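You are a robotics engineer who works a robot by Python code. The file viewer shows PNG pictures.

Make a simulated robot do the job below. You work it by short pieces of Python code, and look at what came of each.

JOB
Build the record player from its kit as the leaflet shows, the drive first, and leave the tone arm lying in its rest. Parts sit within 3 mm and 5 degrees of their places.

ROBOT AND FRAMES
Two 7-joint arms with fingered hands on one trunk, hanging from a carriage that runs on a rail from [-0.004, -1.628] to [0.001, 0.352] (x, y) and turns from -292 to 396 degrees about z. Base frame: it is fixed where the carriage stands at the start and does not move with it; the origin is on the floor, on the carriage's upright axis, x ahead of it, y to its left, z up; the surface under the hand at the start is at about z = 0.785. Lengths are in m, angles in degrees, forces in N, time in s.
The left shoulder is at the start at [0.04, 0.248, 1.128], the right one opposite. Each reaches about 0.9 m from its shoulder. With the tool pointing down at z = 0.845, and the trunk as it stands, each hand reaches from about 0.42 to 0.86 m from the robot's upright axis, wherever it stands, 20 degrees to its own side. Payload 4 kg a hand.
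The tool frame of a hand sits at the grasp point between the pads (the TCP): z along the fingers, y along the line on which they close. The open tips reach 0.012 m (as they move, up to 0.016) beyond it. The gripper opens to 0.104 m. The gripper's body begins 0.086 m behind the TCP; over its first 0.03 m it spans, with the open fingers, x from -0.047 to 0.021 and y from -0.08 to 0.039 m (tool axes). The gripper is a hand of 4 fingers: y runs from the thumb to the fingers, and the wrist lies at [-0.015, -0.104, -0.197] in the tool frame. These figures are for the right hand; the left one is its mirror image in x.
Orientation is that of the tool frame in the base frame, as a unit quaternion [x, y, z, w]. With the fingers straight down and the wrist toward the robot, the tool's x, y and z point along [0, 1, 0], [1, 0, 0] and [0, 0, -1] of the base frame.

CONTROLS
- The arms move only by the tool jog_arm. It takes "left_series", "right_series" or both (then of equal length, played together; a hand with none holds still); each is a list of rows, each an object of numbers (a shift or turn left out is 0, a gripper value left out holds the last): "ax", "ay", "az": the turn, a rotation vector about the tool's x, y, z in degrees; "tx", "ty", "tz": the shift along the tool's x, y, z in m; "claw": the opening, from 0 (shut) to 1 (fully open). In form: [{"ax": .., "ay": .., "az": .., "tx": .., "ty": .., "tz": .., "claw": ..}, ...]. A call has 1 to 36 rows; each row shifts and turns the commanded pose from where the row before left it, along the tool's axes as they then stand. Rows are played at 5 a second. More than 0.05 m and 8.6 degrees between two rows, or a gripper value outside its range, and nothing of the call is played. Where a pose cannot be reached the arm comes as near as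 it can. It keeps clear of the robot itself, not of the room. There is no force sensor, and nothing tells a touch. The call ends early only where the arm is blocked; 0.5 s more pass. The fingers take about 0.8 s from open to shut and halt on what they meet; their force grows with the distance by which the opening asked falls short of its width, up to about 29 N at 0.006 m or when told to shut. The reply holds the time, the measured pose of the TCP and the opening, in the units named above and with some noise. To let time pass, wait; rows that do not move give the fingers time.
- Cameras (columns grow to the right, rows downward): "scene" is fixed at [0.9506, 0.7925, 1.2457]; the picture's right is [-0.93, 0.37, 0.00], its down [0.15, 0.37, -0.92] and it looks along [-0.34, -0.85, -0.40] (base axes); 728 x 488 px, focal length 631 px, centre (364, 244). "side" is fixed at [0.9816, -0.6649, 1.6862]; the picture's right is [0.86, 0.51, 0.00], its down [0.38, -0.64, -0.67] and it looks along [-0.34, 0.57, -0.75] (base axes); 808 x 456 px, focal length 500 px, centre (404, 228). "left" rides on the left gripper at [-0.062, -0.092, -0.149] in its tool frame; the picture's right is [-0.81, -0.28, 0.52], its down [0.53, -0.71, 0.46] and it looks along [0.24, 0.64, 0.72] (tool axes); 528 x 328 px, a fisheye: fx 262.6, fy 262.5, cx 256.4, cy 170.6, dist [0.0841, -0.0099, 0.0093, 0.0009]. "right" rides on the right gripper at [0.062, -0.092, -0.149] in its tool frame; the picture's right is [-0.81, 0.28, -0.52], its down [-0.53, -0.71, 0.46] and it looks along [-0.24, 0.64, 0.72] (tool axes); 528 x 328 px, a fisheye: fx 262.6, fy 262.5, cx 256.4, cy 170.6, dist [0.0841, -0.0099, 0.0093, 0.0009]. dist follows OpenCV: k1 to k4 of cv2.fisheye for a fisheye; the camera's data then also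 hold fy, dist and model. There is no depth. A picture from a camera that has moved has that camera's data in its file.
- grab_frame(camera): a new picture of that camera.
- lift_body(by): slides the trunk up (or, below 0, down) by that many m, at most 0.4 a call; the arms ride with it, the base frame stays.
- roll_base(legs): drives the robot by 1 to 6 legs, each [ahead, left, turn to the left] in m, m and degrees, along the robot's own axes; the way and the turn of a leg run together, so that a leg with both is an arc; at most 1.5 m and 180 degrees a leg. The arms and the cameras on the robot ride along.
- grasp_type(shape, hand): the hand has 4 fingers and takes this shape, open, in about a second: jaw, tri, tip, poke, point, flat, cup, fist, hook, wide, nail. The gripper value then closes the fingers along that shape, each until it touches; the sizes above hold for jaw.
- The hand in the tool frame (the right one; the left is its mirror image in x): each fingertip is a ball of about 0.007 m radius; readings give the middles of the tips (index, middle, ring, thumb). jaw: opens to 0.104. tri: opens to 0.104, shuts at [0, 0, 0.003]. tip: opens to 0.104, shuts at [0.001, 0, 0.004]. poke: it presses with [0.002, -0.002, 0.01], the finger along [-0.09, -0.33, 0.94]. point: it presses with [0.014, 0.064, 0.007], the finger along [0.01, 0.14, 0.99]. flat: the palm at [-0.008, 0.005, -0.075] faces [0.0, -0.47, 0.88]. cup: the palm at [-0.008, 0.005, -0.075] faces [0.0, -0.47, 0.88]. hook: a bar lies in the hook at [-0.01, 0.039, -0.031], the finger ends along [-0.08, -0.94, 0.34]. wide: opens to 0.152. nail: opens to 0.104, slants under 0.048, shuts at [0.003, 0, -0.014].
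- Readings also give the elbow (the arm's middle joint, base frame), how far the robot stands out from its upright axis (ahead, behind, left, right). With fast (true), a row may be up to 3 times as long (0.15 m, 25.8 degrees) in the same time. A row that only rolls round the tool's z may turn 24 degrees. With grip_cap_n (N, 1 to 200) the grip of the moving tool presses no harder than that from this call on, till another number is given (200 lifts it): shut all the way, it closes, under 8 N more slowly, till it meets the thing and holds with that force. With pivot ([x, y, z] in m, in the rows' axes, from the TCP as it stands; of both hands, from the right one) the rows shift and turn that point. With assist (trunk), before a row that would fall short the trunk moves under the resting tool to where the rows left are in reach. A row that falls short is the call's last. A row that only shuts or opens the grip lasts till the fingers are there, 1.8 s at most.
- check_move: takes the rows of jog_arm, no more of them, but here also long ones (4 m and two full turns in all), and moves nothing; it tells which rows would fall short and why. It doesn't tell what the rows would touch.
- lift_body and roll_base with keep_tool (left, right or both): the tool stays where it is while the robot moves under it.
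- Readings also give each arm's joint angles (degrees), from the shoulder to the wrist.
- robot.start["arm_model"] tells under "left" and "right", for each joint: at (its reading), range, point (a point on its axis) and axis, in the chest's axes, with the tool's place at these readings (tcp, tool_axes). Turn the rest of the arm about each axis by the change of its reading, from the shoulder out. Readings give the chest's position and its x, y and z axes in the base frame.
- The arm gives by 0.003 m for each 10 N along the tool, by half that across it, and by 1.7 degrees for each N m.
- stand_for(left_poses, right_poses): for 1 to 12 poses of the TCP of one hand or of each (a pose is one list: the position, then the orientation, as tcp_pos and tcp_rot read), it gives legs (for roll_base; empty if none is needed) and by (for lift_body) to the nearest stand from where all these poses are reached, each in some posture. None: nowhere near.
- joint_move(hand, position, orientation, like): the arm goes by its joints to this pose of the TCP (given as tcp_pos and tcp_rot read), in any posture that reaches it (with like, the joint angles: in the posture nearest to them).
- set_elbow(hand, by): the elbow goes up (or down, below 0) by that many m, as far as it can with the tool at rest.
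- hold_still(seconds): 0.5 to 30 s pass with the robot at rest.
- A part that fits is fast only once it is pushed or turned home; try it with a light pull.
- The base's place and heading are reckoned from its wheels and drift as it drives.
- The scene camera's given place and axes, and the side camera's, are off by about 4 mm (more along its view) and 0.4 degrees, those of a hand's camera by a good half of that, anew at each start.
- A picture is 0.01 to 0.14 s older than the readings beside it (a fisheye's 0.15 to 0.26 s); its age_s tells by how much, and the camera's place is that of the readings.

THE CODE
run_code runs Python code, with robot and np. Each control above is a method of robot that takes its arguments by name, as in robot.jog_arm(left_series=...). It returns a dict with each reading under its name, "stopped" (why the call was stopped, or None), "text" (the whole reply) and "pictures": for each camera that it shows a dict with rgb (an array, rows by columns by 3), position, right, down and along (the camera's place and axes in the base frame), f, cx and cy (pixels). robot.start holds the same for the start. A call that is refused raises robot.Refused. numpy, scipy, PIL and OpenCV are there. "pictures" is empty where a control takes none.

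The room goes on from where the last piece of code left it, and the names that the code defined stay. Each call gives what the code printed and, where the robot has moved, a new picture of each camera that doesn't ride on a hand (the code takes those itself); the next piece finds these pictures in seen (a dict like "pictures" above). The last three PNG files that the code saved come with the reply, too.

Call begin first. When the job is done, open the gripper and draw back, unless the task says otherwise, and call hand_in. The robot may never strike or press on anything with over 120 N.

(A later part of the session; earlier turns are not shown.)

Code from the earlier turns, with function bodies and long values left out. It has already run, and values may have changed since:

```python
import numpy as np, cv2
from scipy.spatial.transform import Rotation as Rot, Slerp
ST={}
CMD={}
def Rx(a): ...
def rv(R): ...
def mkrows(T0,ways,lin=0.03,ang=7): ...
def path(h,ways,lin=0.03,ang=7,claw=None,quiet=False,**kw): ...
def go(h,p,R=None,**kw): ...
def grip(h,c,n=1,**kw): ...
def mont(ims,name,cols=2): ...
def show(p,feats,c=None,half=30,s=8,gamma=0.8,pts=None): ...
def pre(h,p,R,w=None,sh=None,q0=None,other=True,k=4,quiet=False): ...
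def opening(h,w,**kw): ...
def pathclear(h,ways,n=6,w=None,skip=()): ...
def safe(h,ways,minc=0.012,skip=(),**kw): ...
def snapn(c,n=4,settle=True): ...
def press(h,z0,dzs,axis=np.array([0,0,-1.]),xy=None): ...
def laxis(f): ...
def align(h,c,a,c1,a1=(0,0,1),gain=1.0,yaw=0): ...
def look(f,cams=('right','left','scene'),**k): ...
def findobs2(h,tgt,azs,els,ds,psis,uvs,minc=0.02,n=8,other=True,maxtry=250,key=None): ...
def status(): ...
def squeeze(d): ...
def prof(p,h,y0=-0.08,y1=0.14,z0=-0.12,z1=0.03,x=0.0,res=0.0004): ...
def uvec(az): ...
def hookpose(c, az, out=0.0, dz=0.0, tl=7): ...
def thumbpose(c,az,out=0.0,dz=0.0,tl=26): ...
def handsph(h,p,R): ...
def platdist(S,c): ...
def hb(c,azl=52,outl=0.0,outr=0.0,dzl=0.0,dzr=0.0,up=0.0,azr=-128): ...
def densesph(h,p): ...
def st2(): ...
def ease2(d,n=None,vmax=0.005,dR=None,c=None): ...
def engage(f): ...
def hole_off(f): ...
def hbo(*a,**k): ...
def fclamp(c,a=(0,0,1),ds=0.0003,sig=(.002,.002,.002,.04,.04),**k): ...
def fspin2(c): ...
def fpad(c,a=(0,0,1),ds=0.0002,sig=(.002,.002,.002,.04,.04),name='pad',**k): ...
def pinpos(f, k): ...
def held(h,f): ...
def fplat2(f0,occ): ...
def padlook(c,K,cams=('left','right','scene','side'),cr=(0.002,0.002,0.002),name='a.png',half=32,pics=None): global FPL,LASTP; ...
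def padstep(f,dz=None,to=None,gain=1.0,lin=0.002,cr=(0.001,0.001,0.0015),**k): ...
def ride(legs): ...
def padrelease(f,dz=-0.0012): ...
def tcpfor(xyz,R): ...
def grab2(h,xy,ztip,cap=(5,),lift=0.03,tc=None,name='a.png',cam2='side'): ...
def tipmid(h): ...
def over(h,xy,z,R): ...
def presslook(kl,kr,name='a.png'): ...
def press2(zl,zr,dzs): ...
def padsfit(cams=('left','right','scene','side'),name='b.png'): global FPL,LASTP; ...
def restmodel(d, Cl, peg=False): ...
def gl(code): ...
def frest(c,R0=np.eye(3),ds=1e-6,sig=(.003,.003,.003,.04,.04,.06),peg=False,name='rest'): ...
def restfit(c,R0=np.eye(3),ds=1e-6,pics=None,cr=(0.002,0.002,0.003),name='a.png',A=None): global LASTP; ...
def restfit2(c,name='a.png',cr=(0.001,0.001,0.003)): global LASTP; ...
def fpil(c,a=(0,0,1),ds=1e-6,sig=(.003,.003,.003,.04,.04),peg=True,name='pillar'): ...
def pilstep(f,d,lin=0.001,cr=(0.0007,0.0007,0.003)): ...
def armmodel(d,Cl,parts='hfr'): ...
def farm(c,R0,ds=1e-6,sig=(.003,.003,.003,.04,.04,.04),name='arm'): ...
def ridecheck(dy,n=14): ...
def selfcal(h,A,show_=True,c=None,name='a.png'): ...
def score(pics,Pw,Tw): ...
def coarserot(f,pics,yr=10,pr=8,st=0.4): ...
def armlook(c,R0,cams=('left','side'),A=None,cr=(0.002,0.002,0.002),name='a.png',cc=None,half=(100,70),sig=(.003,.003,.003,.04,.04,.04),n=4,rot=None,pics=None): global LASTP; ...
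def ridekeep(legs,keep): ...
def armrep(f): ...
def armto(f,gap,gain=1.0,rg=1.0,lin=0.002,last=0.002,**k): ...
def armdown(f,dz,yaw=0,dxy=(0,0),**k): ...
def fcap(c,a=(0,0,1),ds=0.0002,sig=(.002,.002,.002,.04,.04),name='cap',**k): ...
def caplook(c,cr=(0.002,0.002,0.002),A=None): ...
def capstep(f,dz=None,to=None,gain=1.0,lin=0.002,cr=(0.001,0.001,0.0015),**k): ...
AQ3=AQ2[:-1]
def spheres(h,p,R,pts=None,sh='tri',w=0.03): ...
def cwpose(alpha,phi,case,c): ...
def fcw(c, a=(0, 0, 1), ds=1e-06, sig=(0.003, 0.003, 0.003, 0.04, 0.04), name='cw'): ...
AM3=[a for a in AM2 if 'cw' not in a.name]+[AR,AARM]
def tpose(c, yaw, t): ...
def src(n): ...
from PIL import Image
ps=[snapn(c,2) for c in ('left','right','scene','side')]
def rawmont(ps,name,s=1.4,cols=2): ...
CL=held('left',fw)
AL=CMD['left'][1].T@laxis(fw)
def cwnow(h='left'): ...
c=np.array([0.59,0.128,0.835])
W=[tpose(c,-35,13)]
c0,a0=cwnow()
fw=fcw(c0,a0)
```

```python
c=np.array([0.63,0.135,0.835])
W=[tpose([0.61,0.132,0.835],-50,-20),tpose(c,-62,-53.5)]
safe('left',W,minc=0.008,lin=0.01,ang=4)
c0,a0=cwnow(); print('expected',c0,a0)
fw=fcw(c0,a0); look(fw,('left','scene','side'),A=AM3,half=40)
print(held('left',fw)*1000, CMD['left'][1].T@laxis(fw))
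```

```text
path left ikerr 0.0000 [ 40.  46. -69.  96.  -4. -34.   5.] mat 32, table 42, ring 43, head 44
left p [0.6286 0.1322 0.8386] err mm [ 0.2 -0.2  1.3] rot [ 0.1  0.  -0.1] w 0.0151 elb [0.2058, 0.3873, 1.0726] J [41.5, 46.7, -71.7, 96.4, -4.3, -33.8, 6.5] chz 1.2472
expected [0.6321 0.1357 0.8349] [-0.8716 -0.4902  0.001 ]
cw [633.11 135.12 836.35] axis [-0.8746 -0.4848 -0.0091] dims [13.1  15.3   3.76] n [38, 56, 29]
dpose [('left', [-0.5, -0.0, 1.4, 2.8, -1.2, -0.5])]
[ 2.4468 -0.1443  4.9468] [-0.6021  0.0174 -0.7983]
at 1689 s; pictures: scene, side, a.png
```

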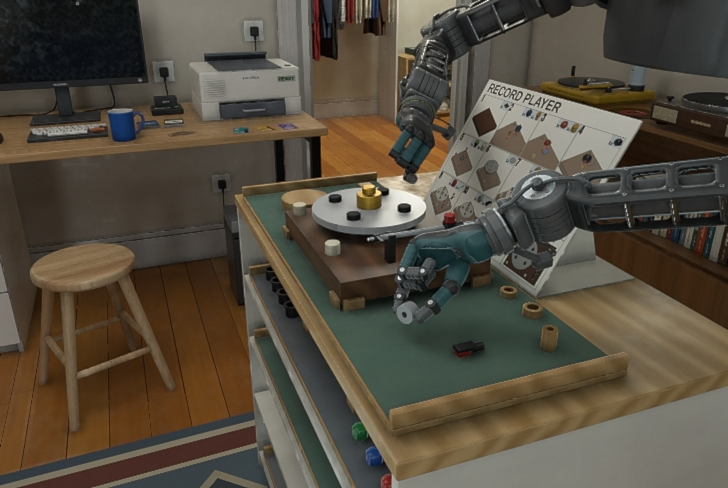

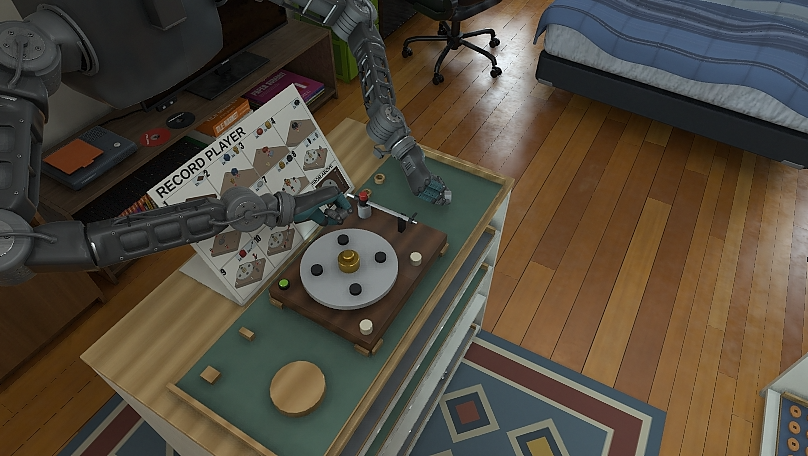

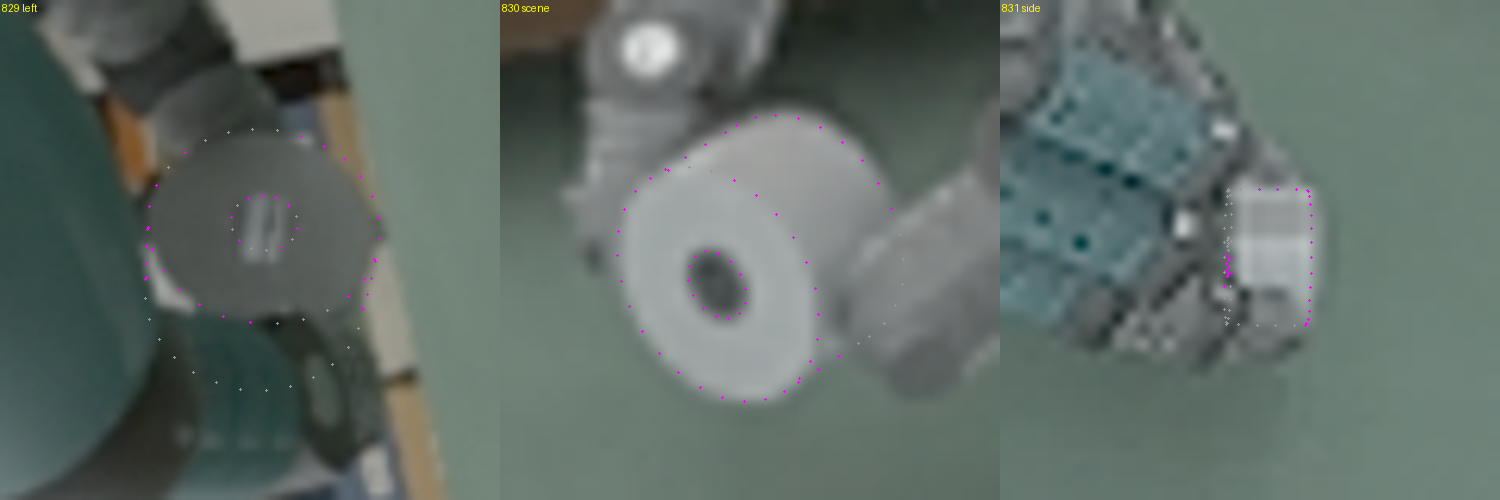

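```python
CL=held('left',fw); AL=CMD['left'][1].T@laxis(fw)
a=laxis(fw); a1=np.r_[a[:2],0]/np.linalg.norm(a[:2])
p,R=align('left',fw.x[:3],a,np.r_[fw.x[:2],0.8086+0.004],a1)
print(pathclear('left',[(p,R)]))
go('left',p,R,lin=0.006)
c0,a0=cwnow(); print('expected',c0,a0)
fw=fcw(c0,a0); look(fw,('left','scene','side'),A=AM3,half=40)
print(held('left',fw)*1000, CMD['left'][1].T@laxis(fw))
```

```text
path left ikerr 0.0000 [ 39.  45. -71.  93.  -7. -32.   8.] mat 8, table 18, ring 20, head 31
0.008019968020341224
left p [0.6289 0.1318 0.8129] err mm [ 0.5 -0.6 -0.7] rot [-0.1 -0.2 -0.3] w 0.0152 elb [0.204, 0.3819, 1.0597] J [39.0, 44.7, -70.7, 92.8, -7.8, -31.4, 8.4] chz 1.2472
expected [0.6331 0.1351 0.8126] [-0.8746 -0.4848 -0.    ]
cw [632.78 135.21 811.93] axis [-0.8702 -0.4915  0.0331] dims [13.1  15.3   3.76] n [37, 57, 29]
dpose [('left', [-1.0, -0.4, 0.3, 0.2, -2.3, 0.2])]
[ 1.7691 -0.3753  5.1533] [-0.5752  0.0255 -0.8176]
at 1691 s; pictures: scene, side, a.png
```

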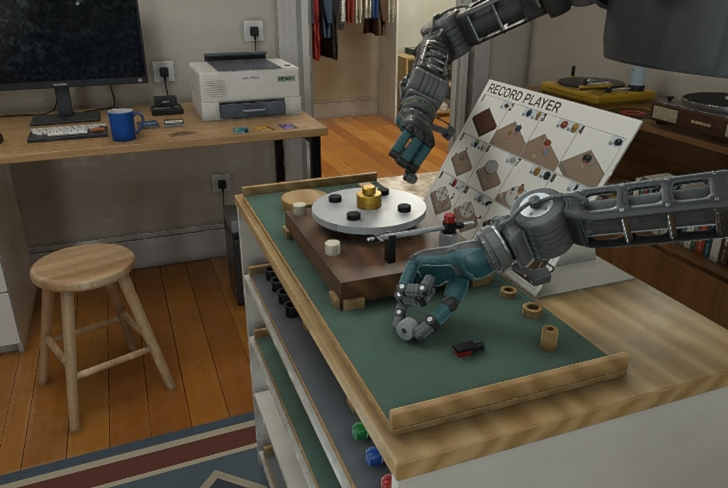

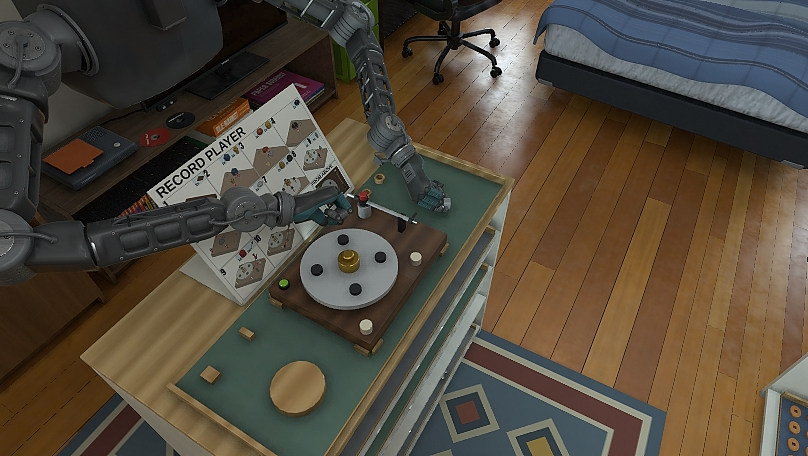

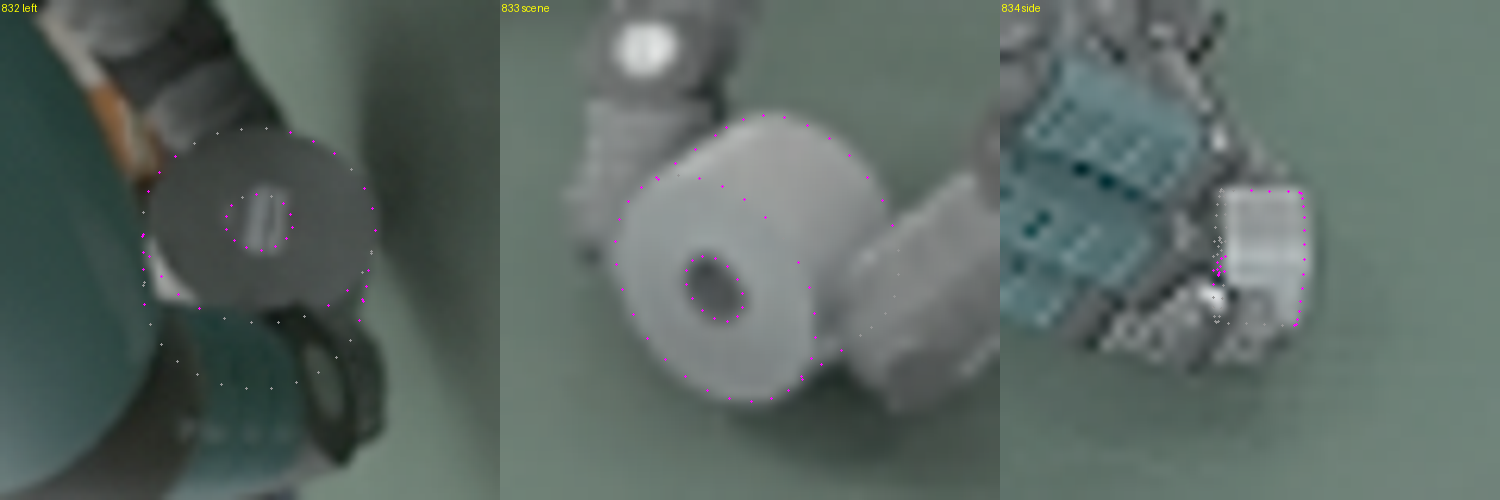

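```python
z0=CMD['left'][0][2]
press('left',z0,[0.001,0.002,0.003,0.0036])
p0=snapn('scene',3)
print(ST['left_width'],ST['left_fingertips'])
mont([show(p0,[],c=[0.633,0.135,0.8086],half=25,s=10),show(snapn('left',3),[],c=[0.633,0.135,0.8086],half=50,s=5)],'a.png',2)
```

```text
dz 1.0 err [ 0.6 -0.4  0.6] fk [ 0.3 -0.1 -0.4] rot [-0.1 -0.2 -0.3] tips [[-0.6, 15.2, 4.6], [9.2, -3.1, -55.9], [-1.0, -20.2, 3.5]] w 0.0152
dz 2.0 err [ 0.7 -0.3  0.9] fk [ 0. -0. -1.] rot [-0.1 -0.2 -0.3] tips [[-0.6, 15.2, 4.6], [9.2, -3.1, -55.9], [-1.0, -20.2, 3.5]] w 0.0152
dz 3.0 err [ 1.  -1.4  1. ] fk [-0.2  0.3 -1.7] rot [-0.1 -0.2 -0.3] tips [[-0.6, 15.2, 4.6], [9.2, -3.1, -55.9], [-1.0, -20.2, 3.5]] w 0.0152
dz 3.6 err [ 0.9 -1.4  1.4] fk [-0.   0.4 -0.9] rot [-0.1 -0.2 -0.3] tips [[-0.6, 15.2, 4.6], [9.2, -3.1, -55.9], [-1.0, -20.2, 3.5]] w 0.0152
0.0152 [[-0.0006, 0.0152, 0.0046], [0.0092, -0.0031, -0.0559], [0.0249, -0.0052, -0.0633], [-0.001, -0.0202, 0.0035]]
at 1694 s; pictures: scene, side, a.png
```

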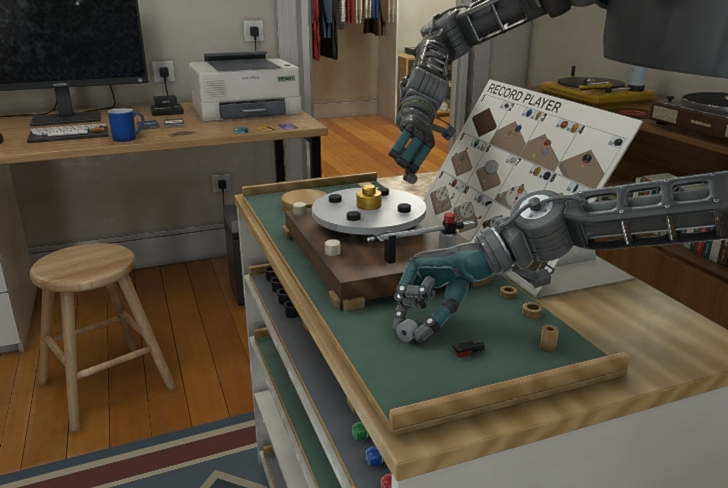

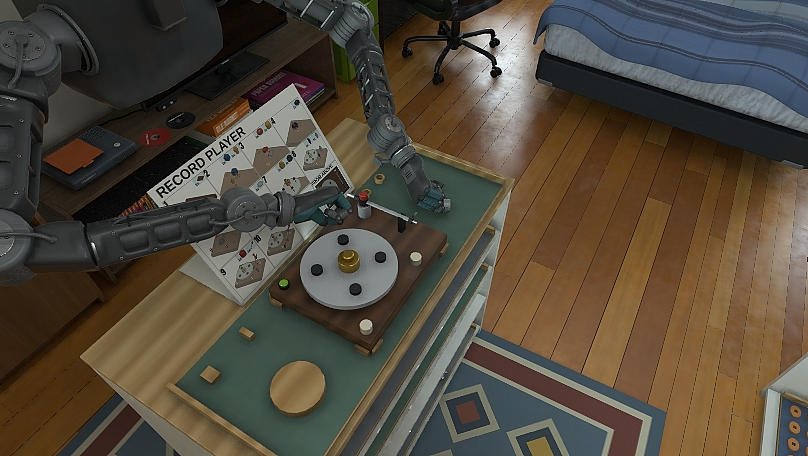

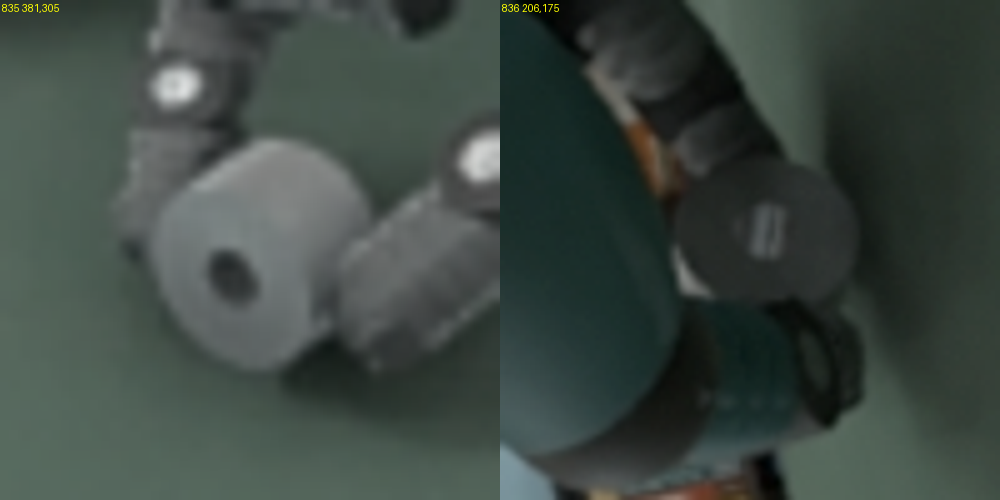

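```python
c0,a0=cwnow()
fw=fcw(c0,a0); look(fw,('left','scene','side'),A=AM3,half=40,name=None)
opening('left',0.024)
opening('left',0.029)
fw=fcw(fw.x[:3],laxis(fw)); look(fw,('left','scene','side'),A=AM3,half=40)
print(held('left',fw)*1000, CMD['left'][1].T@laxis(fw))
```

```text
cw [632.67 135.14 808.89] axis [-0.8618 -0.5073 -0.0066] dims [13.1  15.3   3.76] n [38, 54, 26]
dpose [('left', [-1.1, -0.5, 1.2, 0.3, -1.8, 0.1])]
left width 0.0249 tips [[0.0, 0.0198, 0.0042], [0.0083, -0.0047, -0.0488], [0.025, -0.0069, -0.0555], [-0.0011, -0.0209, 0.0029]] None
left width 0.0317 tips [[-0.0003, 0.021, 0.0036], [0.0083, -0.0047, -0.0488], [0.0246, -0.0074, -0.0541], [-0.0005, -0.0227, 0.0027]] None
cw [631.64 134.69 807.08] axis [-0.8684 -0.4951  0.0279] dims [13.1  15.3   3.76] n [35, 57, 31]
dpose [('left', [-1.0, -0.6, 1.1, -0.3, -1.8, 0.2])]
[ 0.011  -0.4561  4.9103] [-0.5794  0.0294 -0.8145]
at 1698 s; pictures: scene, side, a.png
```

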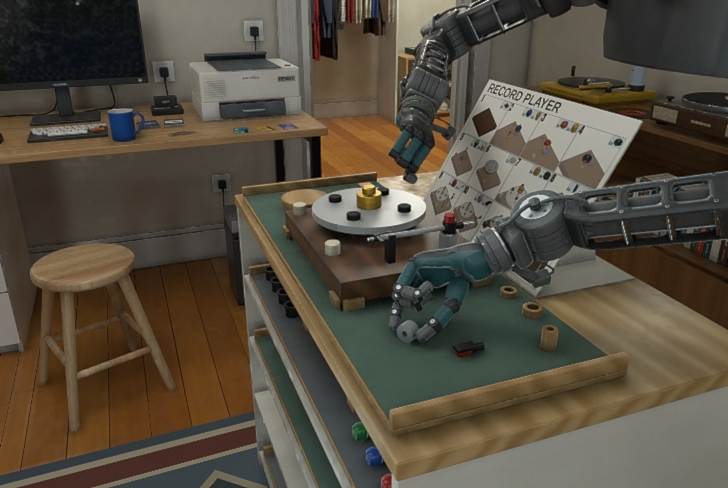

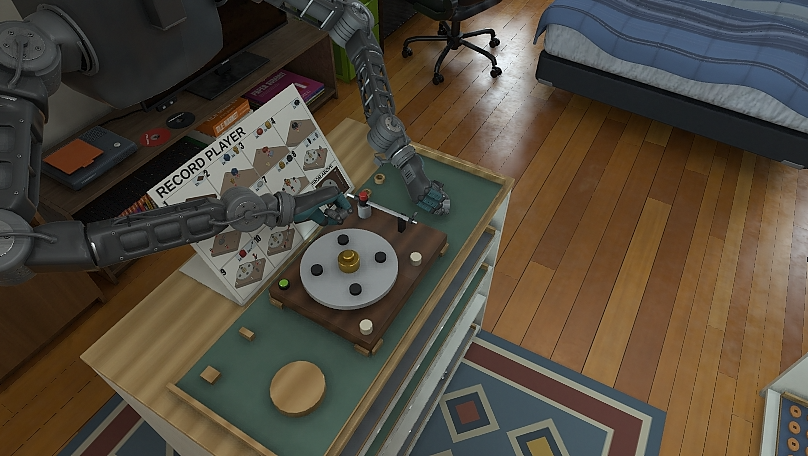

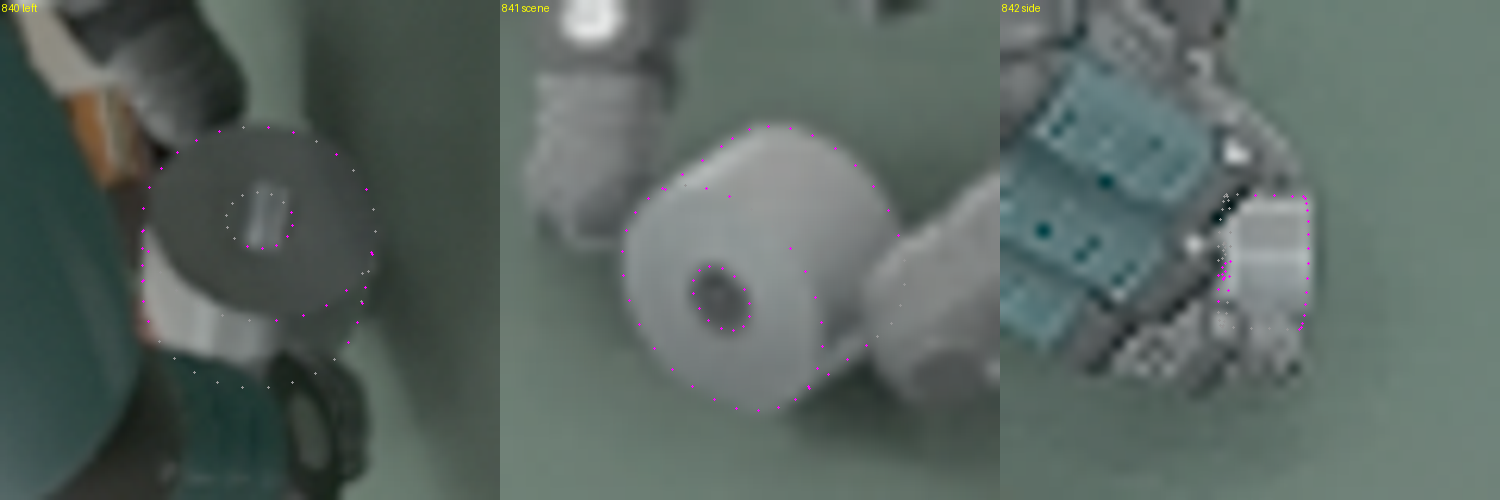

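```python
opening('left',0.033)
c=fw.x[:3].copy(); c[2]=0.8076
W=[tpose(c,-60.5,t) for t in(-45,-35,-25,-15)]
print(pathclear('left',W))
path('left',W,lin=0.004,ang=3)
fw=fcw(fw.x[:3],laxis(fw)); look(fw,('left','scene','side'),A=AM3,half=40,cr=(0.004,0.004,0.001))
print(held('left',fw)*1000, CMD['left'][1].T@laxis(fw), ST['left_fingertips'])
```

```text
left width 0.0352 tips [[0.0005, 0.024, 0.0041], [0.0083, -0.0047, -0.0488], [0.0246, -0.0074, -0.0541], [0.0002, -0.0255, 0.0018]] None
path left ikerr 0.0000 [ 62.  44. -86.  78.  80. -32. -34.] mat 4, table 14, ring 21, head 21
0.004177645713530749
left p [0.6325 0.1333 0.8123] err mm [0.7 0.2 1.2] rot [-0.2 -0.   0.2] w 0.0352 elb [0.2708, 0.3734, 1.1368] J [64.1, 43.5, -89.0, 77.4, 81.5, -30.3, -33.8] chz 1.2478
coarse [-0.7  0.   0. ]
cw [631.48 134.46 806.68] axis [-0.8835 -0.4683  0.0001] dims [13.1  15.3   3.76] n [55, 58]
dpose [('left', [1.9, -0.3, 1.3, -1.3, 0.6, -0.4])]
[-0.7787 -1.3751  4.3272] [-0.9655 -0.0275 -0.2588] [[0.0005, 0.024, 0.0041], [0.0083, -0.0047, -0.0488], [0.0246, -0.0074, -0.0541], [-0.0006, -0.0252, 0.0032]]
at 1703 s; pictures: scene, side, a.png
```

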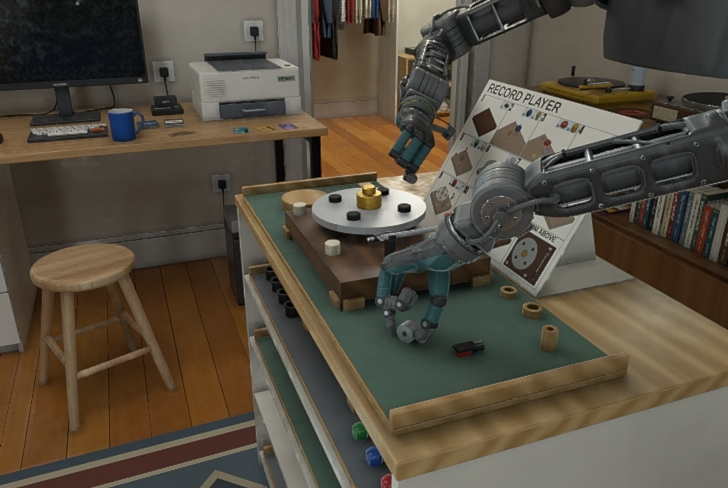

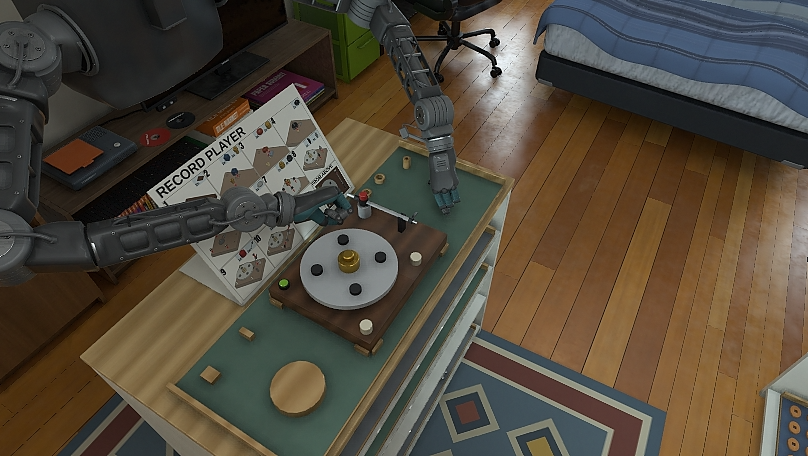

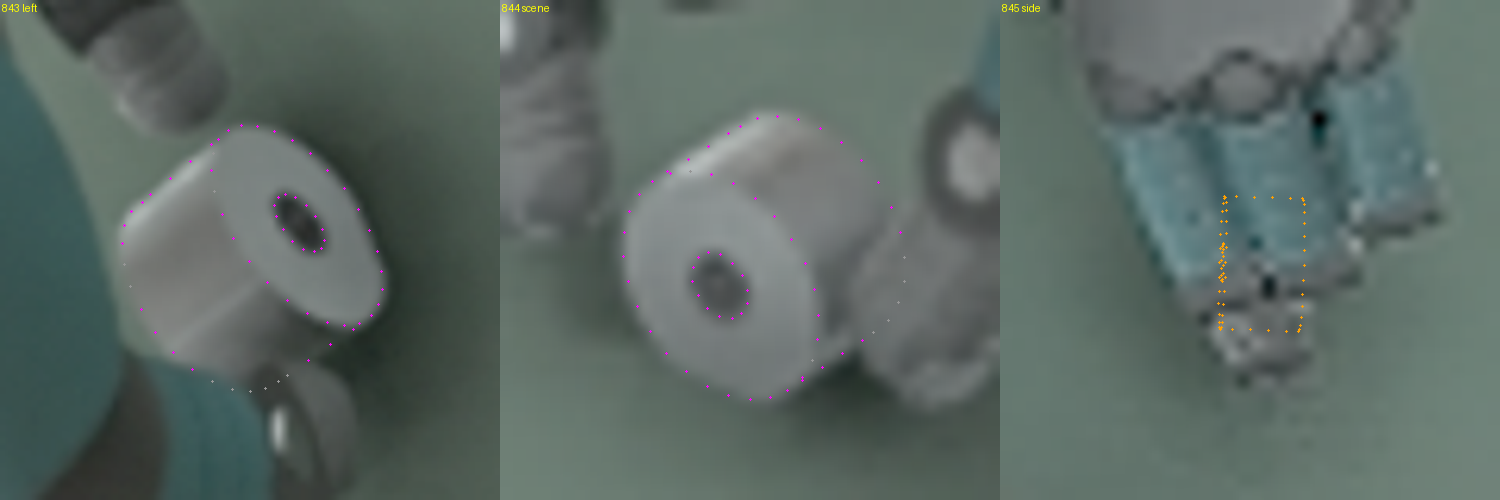

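```python
c=fw.x[:3]+np.array([-0.0017,0.0002,-0.0017])
p,R=tpose(c,-62.1,-15)
go('left',p,R,lin=0.002)
fw=fcw(fw.x[:3],laxis(fw)); look(fw,('left','scene'),A=AM3,half=40,name=None)
print('true rel',CMD['left'][1].T@(fw.x[:3]-CMD['left'][0]-LASTP[0]['dpose'][:3])*1000)
grip('left',0,n=3,grip_cap_n=4); grip('left',0,n=3,grip_cap_n=10)
fw=fcw(fw.x[:3],laxis(fw)); look(fw,('left','scene'),A=AM3,half=40,name='b.png',cr=(0.002,0.002,0.001))
CL=held('left',fw); AL=CMD['left'][1].T@laxis(fw); print(CL*1000,AL)
path('left',[(CMD['left'][0]+[0,0,0.006],None,0.003),(CMD['left'][0]+[0,0,0.03],None,0.008)])
c0,a0=cwnow()
fw=fcw(c0,a0); look(fw,('left','scene'),A=AM3,half=40,cr=(0.002,0.002,0.002))
CL=held('left',fw); AL=CMD['left'][1].T@laxis(fw); print(CL*1000,AL,ST['left_fingertips'])
```

```text
left p [0.6316 0.1322 0.8098] err mm [ 1.7 -0.8  1.4] rot [-0.2 -0.2 -0.1] w 0.0352 elb [0.2692, 0.3726, 1.1373] J [64.2, 43.6, -89.8, 77.0, 84.4, -29.7, -37.7] chz 1.2481
cw [631.46 134.59 806.72] axis [-0.8854 -0.4648  0.0016] dims [13.1  15.3   3.76] n [52, 61]
dpose [('left', [0.6, 0.0, 1.4, -1.4, -1.6, -2.4])]
true rel [ 0.6513 -0.8971  3.4424]
left width 0.0228 tips [[-0.0015, 0.0158, 0.0036], [0.0085, -0.0039, -0.0531], [0.0252, -0.0067, -0.0609], [0.0003, -0.0208, 0.0021]] None
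left width 0.0208 tips [[-0.0003, 0.0151, 0.0034], [0.0081, -0.0029, -0.0575], [0.0245, -0.0043, -0.065], [0.0005, -0.0198, 0.0033]] None
coarse [ 0.   0.  -0.7]
cw [631.35 134.5  806.66] axis [-0.8903 -0.4553  0.0021] dims [13.1  15.3   3.76] n [46, 55]
dpose [('left', [0.5, 0.2, 1.6, -1.4, -1.9, -2.4])]
[ 1.4012 -0.6317  2.2146] [-0.9653 -0.0143 -0.2608]
left p [0.6314 0.1327 0.8386] err mm [ 1.5 -0.3  0.2] rot [-0.2 -0.2 -0.1] w 0.0203 elb [0.2668, 0.3831, 1.1512] J [66.4, 45.6, -88.9, 80.7, 83.3, -32.5, -35.1] chz 1.248
coarse [ 0.   0.  -0.7]
cw [631.26 134.92 836.32] axis [-0.8865 -0.4627  0.0008] dims [13.1  15.3   3.76] n [44, 57]
dpose [('left', [0.4, 0.6, 1.2, -1.2, -1.7, -0.5])]
[ 1.4263 -1.0433  2.5672] [-0.9657 -0.0059 -0.2596] [[-0.0003, 0.0151, 0.0034], [0.0075, -0.0024, -0.0582], [0.0245, -0.0043, -0.065], [-0.0001, -0.0188, 0.0022]]
at 1709 s; pictures: scene, side, b.png, a.png
```

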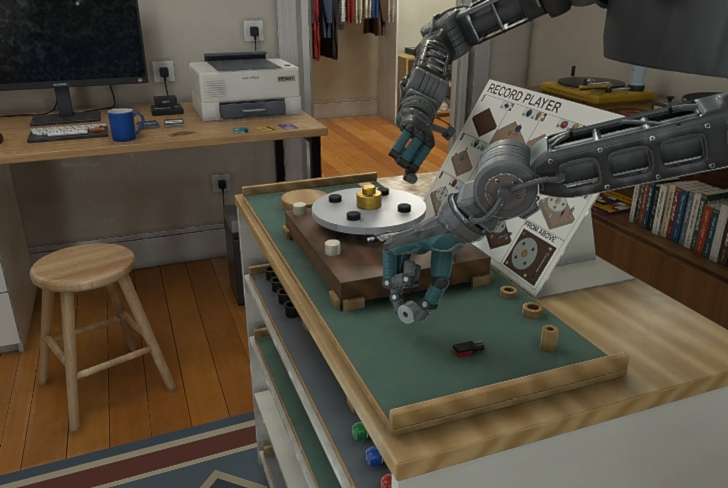

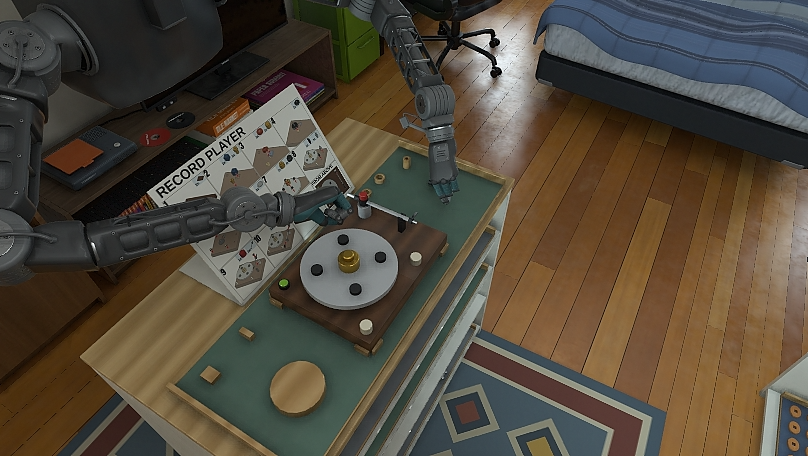

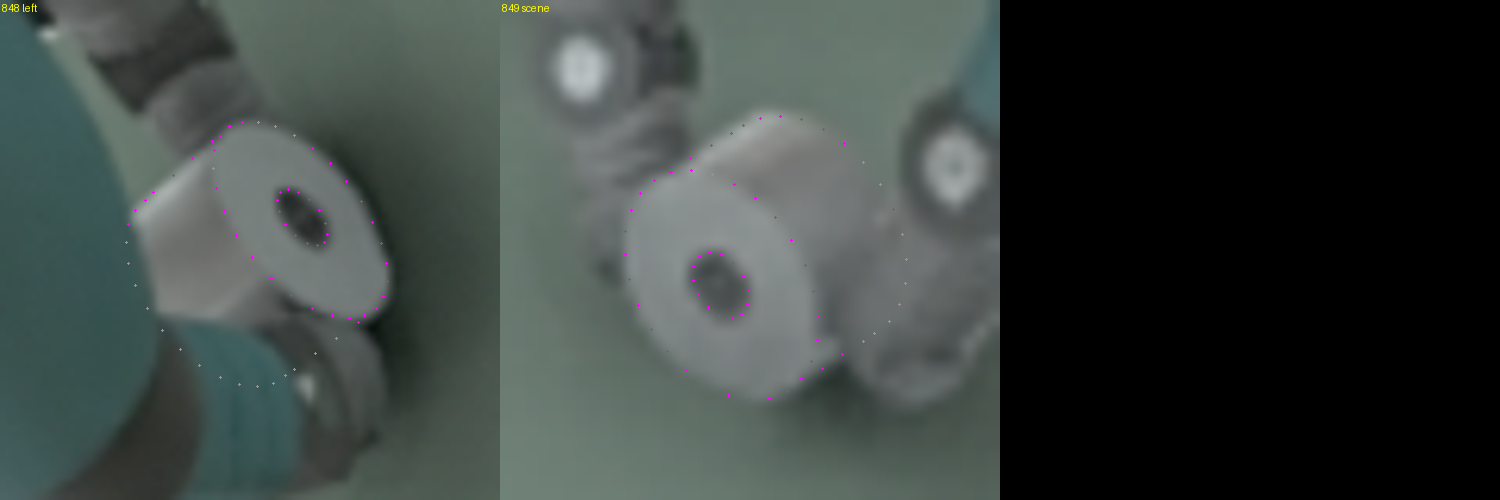

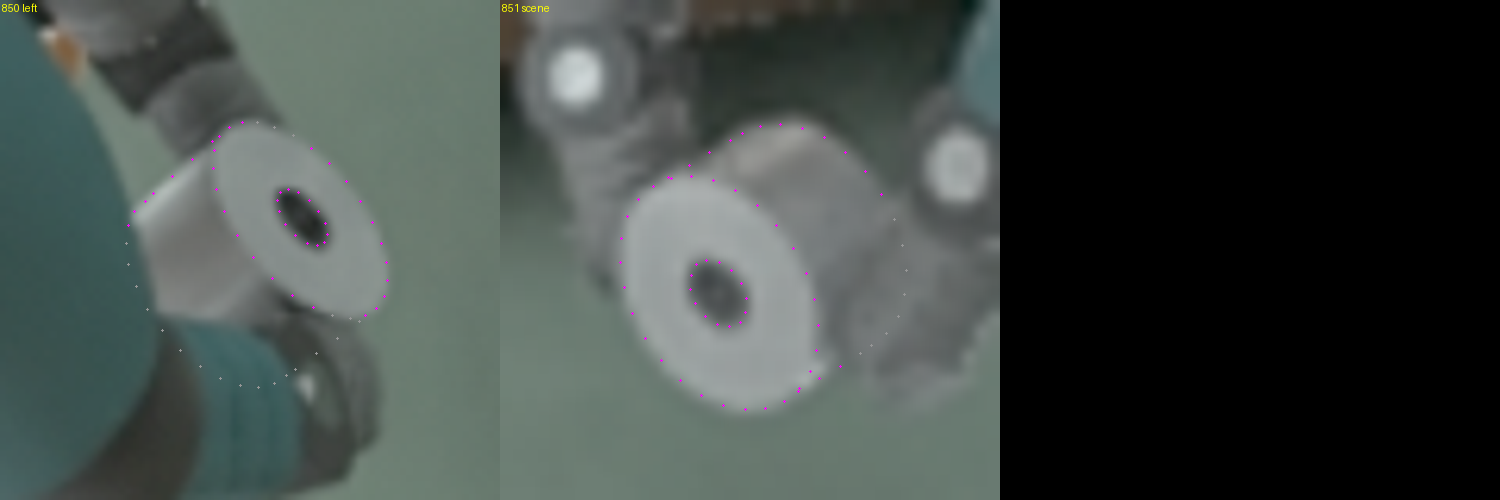

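```python
def cwgoal(c,a=(-1,0,0),roll=0):
    a=np.asarray(a,float); R=tpose(c,-90,-15)[1]; R=Rx(roll)@R
    a0=R@AL; v=np.cross(a0,a); s=np.linalg.norm(v); R=Rot.from_rotvec(v/s*np.arctan2(s,a0@a)).as_matrix()@R
    return np.asarray(c)-R@CL,R
W=[(CMD['left'][0]+[0,0,0.07],None),cwgoal([0.52,0.09,0.925]),cwgoal([0.428,0.04,0.91]),cwgoal([0.428,-0.0162,0.8821])]
print(pathclear('left',W))
for x in(0.428,0.435,0.461):
    pre('left',*cwgoal([x,-0.0162,0.8821]),k=7)
```

```text
path left ikerr 0.0000 [ 65.  50. -91. 119.  66. -41. -24.] tube0 11, tube1 23, leaf 29, tube2 31
0.011149360421526165
pre left [ 66.  50. -92. 119.  66. -41. -24.] err 0.0000 0.0 | tube0 16, tube1 24, leaf 29, tube2 31, cap 34, plinth 36, hub 38
pre left [ 66.  50. -92. 118.  67. -40. -25.] err 0.0000 0.0 | tube0 10, tube1 20, tube2 27, cap 28, hub 32, plinth 34, tube3 35
pre left [ 68.  47. -92. 113.  72. -40. -29.] err 0.0000 0.0 | tube1 2, tube0 4, cap 9, tube2 9, pillarpin 14, pillar 16, hub 18
at 1709 s; pictures: none, as the robot has not moved
```

```python
path('left',W[:3],lin=0.015,ang=5)
path('left',W[3:],lin=0.008)
c0,a0=cwnow()
fw=fcw(c0,a0); look(fw,('left','right','scene','side'),A=AQ3,half=50,cr=(0.002,0.002,0.002))
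print(held('left',fw)*1000, CMD['left'][1].T@laxis(fw), ST['left_fingertips'])
```

```text
left p [0.429  0.038  0.9122] err mm [ 3.  -0.9  0.1] rot [ 0.1 -0.1 -0.1] w 0.0203 elb [0.2163, 0.4384, 1.1795] J [69.8, 60.1, -91.5, 122.5, 77.6, -40.4, -34.4] chz 1.2456
left p [ 0.4278 -0.0168  0.8836] err mm [ 1.8  0.5 -0.6] rot [ 0.1 -0.  -0.1] w 0.0187 elb [0.2511, 0.4021, 1.1525] J [66.5, 50.0, -92.1, 118.6, 66.9, -40.4, -24.2] chz 1.2456
coarse [ 0.  -0.7 -1.4]
cw [428.33 -16.59 881.12] axis [-0.9999 -0.0038 -0.0151] dims [13.1  15.3   3.76] n [35, 11, 54, 28]
dpose [('left', [1.6, -0.5, -0.2, 1.8, -0.7, -3.0]), ('right', [-4.5, -0.8, 2.6, 4.3, 2.7, 0.5])]
[ 1.4889 -0.6477  3.6017] [-0.9695 -0.002  -0.245 ] [[-0.0003, 0.0151, 0.0034], [0.0075, -0.0024, -0.0582], [0.0254, -0.0038, -0.0659], [-0.0015, -0.019, 0.0025]]
at 1717 s; pictures: scene, side, a.png
```

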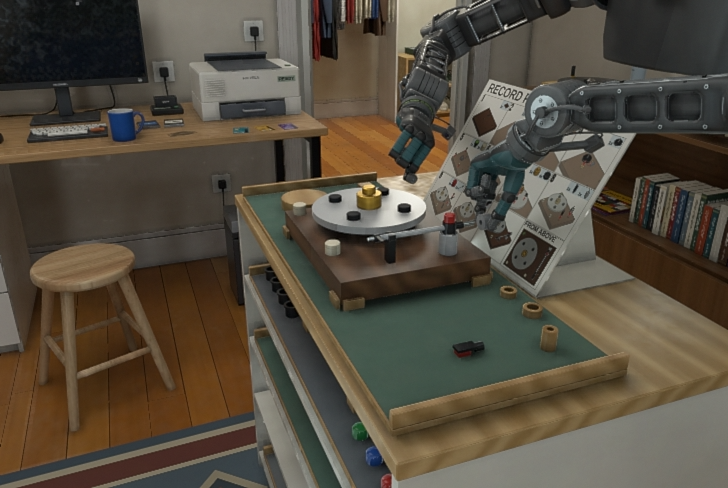

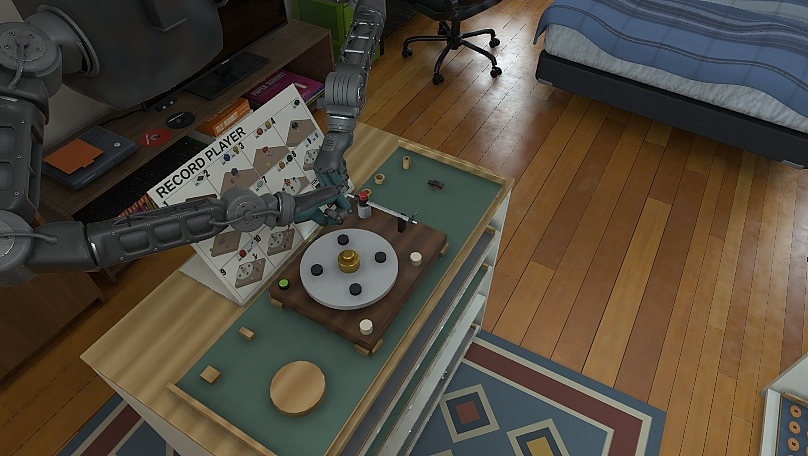

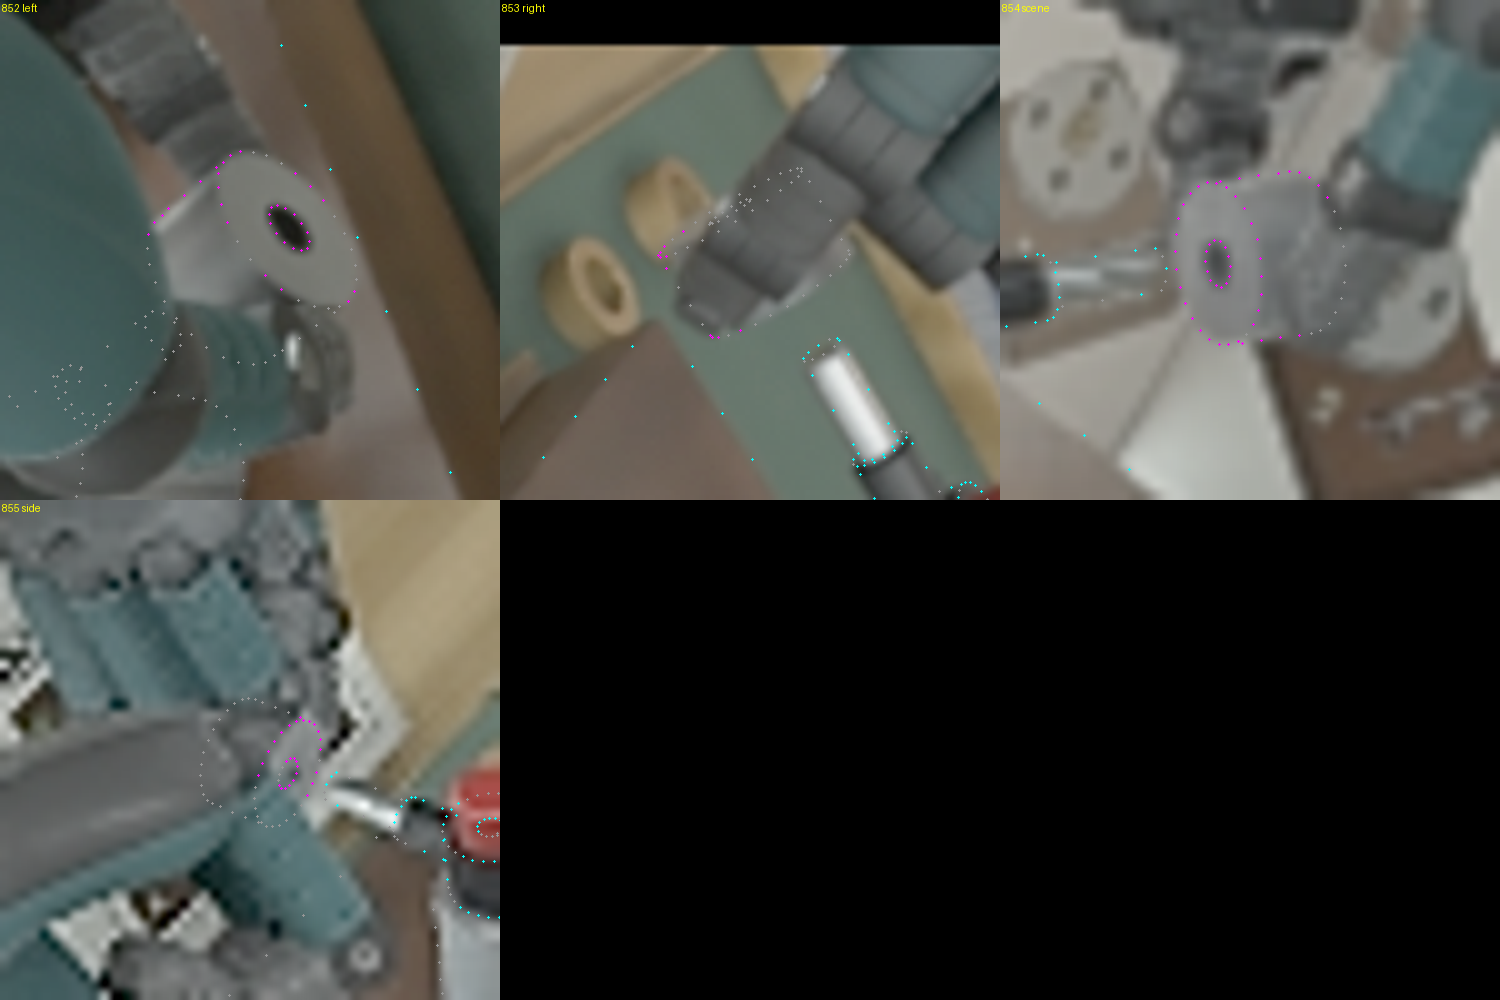

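```python
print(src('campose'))
tg=np.array([0.447,-0.016,0.882])
L=findobs2('right',tg,[-70,-60,-50,-40,-30],[20,30,40,50],[0.16,0.19,0.22,0.25],[-80,-60,-40,-20,0,20,40],[(200,90),(260,80),(130,110),(330,60)],minc=0.02,n=14,maxtry=500)
```

```text
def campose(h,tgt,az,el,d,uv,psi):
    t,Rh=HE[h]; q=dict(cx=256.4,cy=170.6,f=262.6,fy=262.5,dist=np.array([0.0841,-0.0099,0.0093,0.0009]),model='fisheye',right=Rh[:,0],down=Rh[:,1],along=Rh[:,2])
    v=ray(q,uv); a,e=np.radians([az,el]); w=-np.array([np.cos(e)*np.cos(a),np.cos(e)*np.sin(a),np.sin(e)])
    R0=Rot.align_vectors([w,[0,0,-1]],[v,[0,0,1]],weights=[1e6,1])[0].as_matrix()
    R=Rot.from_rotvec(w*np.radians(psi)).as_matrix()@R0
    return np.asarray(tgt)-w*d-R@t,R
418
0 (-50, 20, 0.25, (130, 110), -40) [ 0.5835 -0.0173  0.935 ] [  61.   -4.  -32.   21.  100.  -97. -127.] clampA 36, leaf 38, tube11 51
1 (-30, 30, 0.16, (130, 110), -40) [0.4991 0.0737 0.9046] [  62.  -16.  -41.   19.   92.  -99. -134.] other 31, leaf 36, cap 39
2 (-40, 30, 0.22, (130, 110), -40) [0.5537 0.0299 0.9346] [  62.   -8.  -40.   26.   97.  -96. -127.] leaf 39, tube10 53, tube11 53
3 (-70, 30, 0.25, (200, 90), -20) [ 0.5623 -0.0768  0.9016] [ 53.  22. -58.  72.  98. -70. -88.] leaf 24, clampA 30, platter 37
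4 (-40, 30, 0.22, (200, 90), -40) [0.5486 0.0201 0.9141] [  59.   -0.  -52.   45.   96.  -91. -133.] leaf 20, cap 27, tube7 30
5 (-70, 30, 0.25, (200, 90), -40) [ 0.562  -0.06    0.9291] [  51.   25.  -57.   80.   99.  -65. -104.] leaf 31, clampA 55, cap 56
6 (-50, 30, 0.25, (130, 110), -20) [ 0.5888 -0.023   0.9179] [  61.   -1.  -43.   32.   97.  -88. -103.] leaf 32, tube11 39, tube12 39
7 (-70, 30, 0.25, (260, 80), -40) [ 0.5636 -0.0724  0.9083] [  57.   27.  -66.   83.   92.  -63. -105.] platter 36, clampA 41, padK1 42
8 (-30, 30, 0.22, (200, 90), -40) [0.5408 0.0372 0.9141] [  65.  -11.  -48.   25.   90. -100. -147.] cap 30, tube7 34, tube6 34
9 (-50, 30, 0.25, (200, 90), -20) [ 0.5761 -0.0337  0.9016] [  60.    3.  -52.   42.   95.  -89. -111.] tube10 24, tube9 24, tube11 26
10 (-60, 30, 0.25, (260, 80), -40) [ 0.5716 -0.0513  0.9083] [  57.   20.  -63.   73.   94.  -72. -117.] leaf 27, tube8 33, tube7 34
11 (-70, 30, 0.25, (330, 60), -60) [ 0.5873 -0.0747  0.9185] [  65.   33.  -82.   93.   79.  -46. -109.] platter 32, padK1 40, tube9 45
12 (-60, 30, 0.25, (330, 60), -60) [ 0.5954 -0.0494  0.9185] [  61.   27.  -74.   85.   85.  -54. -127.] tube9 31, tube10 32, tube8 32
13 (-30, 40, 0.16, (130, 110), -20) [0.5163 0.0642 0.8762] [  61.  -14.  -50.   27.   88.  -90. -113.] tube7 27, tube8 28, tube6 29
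at 1717 s; pictures: none, as the robot has not moved
```

```python
p0,R0=CMD['right']
for k in(12,11,7,10):
    p1,R1=L[k]; print(k,np.round(rv(R1@R0.T)))
    W=[(p0+[0.02,-0.02,0.05],None),(p1+[0,-0.02,0.05],R1),(p1,R1)]
    print(pathclear('right',W,n=10))
```

```text
12 [-42. -33.  58.]
path right ikerr 0.0000 [ 108.   12. -143.   85.    4.   20.    2.] tube9 31, tube10 32, tube8 32, platter 34
0.031086588007308624
11 [-44. -29.  49.]
path right ikerr 0.0000 [  85.   32. -107.   93.   93.  -30. -107.] platter 32, clampA 38, padK1 40, tube9 45
0.0323777553348861
7 [-28.  -5.  48.]
path right ikerr 0.0000 [  73.   30.  -89.   83.  110.  -50. -108.] platter 36, clampA 38, padK1 42, tube7 44
0.03623668403541977
10 [-28.  -7.  58.]
path right ikerr 0.0000 [ 105.    9. -143.   73.    7.   43.   23.] tube8 33, tube7 34, tube9 34, tube6 37
0.03299838364198007
at 1717 s; pictures: none, as the robot has not moved
```

```python
def qtrace(h,ways,n=5):
    p,R=CMD[h]; q=ST[h+'_joint angles']
    for W in ways:
        p1=np.array(W[0],float); R1=R if W[1] is None else W[1]; a=rv(R.T@R1)
        for t in np.linspace(0,1,n+1)[1:]:
            s,c=pre(h,p+(p1-p)*t,R@Rot.from_rotvec(a*t,degrees=True).as_matrix(),q0=q,quiet=True); q=s[0]
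            print(np.round(q),'%.4f'%s[1],', '.join('%s %.0f'%(a_,b*1000) for a_,b in sorted(c.items(),key=lambda t:t[1])[:2]))
        p,R=p1,R1
p1,R1=L[7]
W=[(p1+[0,-0.02,0.03],R1),(p1,R1)]
qtrace('right',W,6)
rows,T=mkrows(CMD['right'],W,0.03,7)
print(robot.check_move(right_series=rows)['text'])
```

```text
[  75.   50. -102.  108.   50.   -8.  -19.] 0.0000 clampA 35, padK1 46
[  98.   41. -128.  104.   50.    4.   -9.] 0.0000 clampA 36, padK1 48
[ 109.   30. -141.  100.   46.   14.   -1.] 0.0000 clampA 39, padK1 50
[ 111.   25. -144.   96.   29.   20.   14.] 0.0000 clampA 44, padK1 53
[ 112.   21. -144.   91.   15.   26.   24.] 0.0000 clampA 50, padK1 56
[ 112.   17. -144.   86.    6.   33.   29.] 0.0000 clampA 57, padK1 60
[ 111.   17. -144.   86.    6.   33.   29.] 0.0000 clampA 53, padK1 56
[ 111.   16. -144.   85.    6.   33.   29.] 0.0000 clampA 50, padK1 53
[ 110.   16. -143.   85.    6.   32.   29.] 0.0000 clampA 47, padK1 50
[ 109.   15. -143.   84.    7.   32.   28.] 0.0000 clampA 45, platter 46
[ 108.   15. -143.   84.    7.   32.   28.] 0.0000 platter 41, clampA 43
[ 107.   14. -143.   83.    7.   31.   28.] 0.0000 platter 36, clampA 41
every row is in reach
right fingertips at the last pose, as now bent (base frame): [[0.534, -0.098, 0.956], [0.544, -0.089, 0.964], [0.551, -0.083, 0.978], [0.528, -0.078, 0.914]]
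at 1717 s; pictures: scene, side
```

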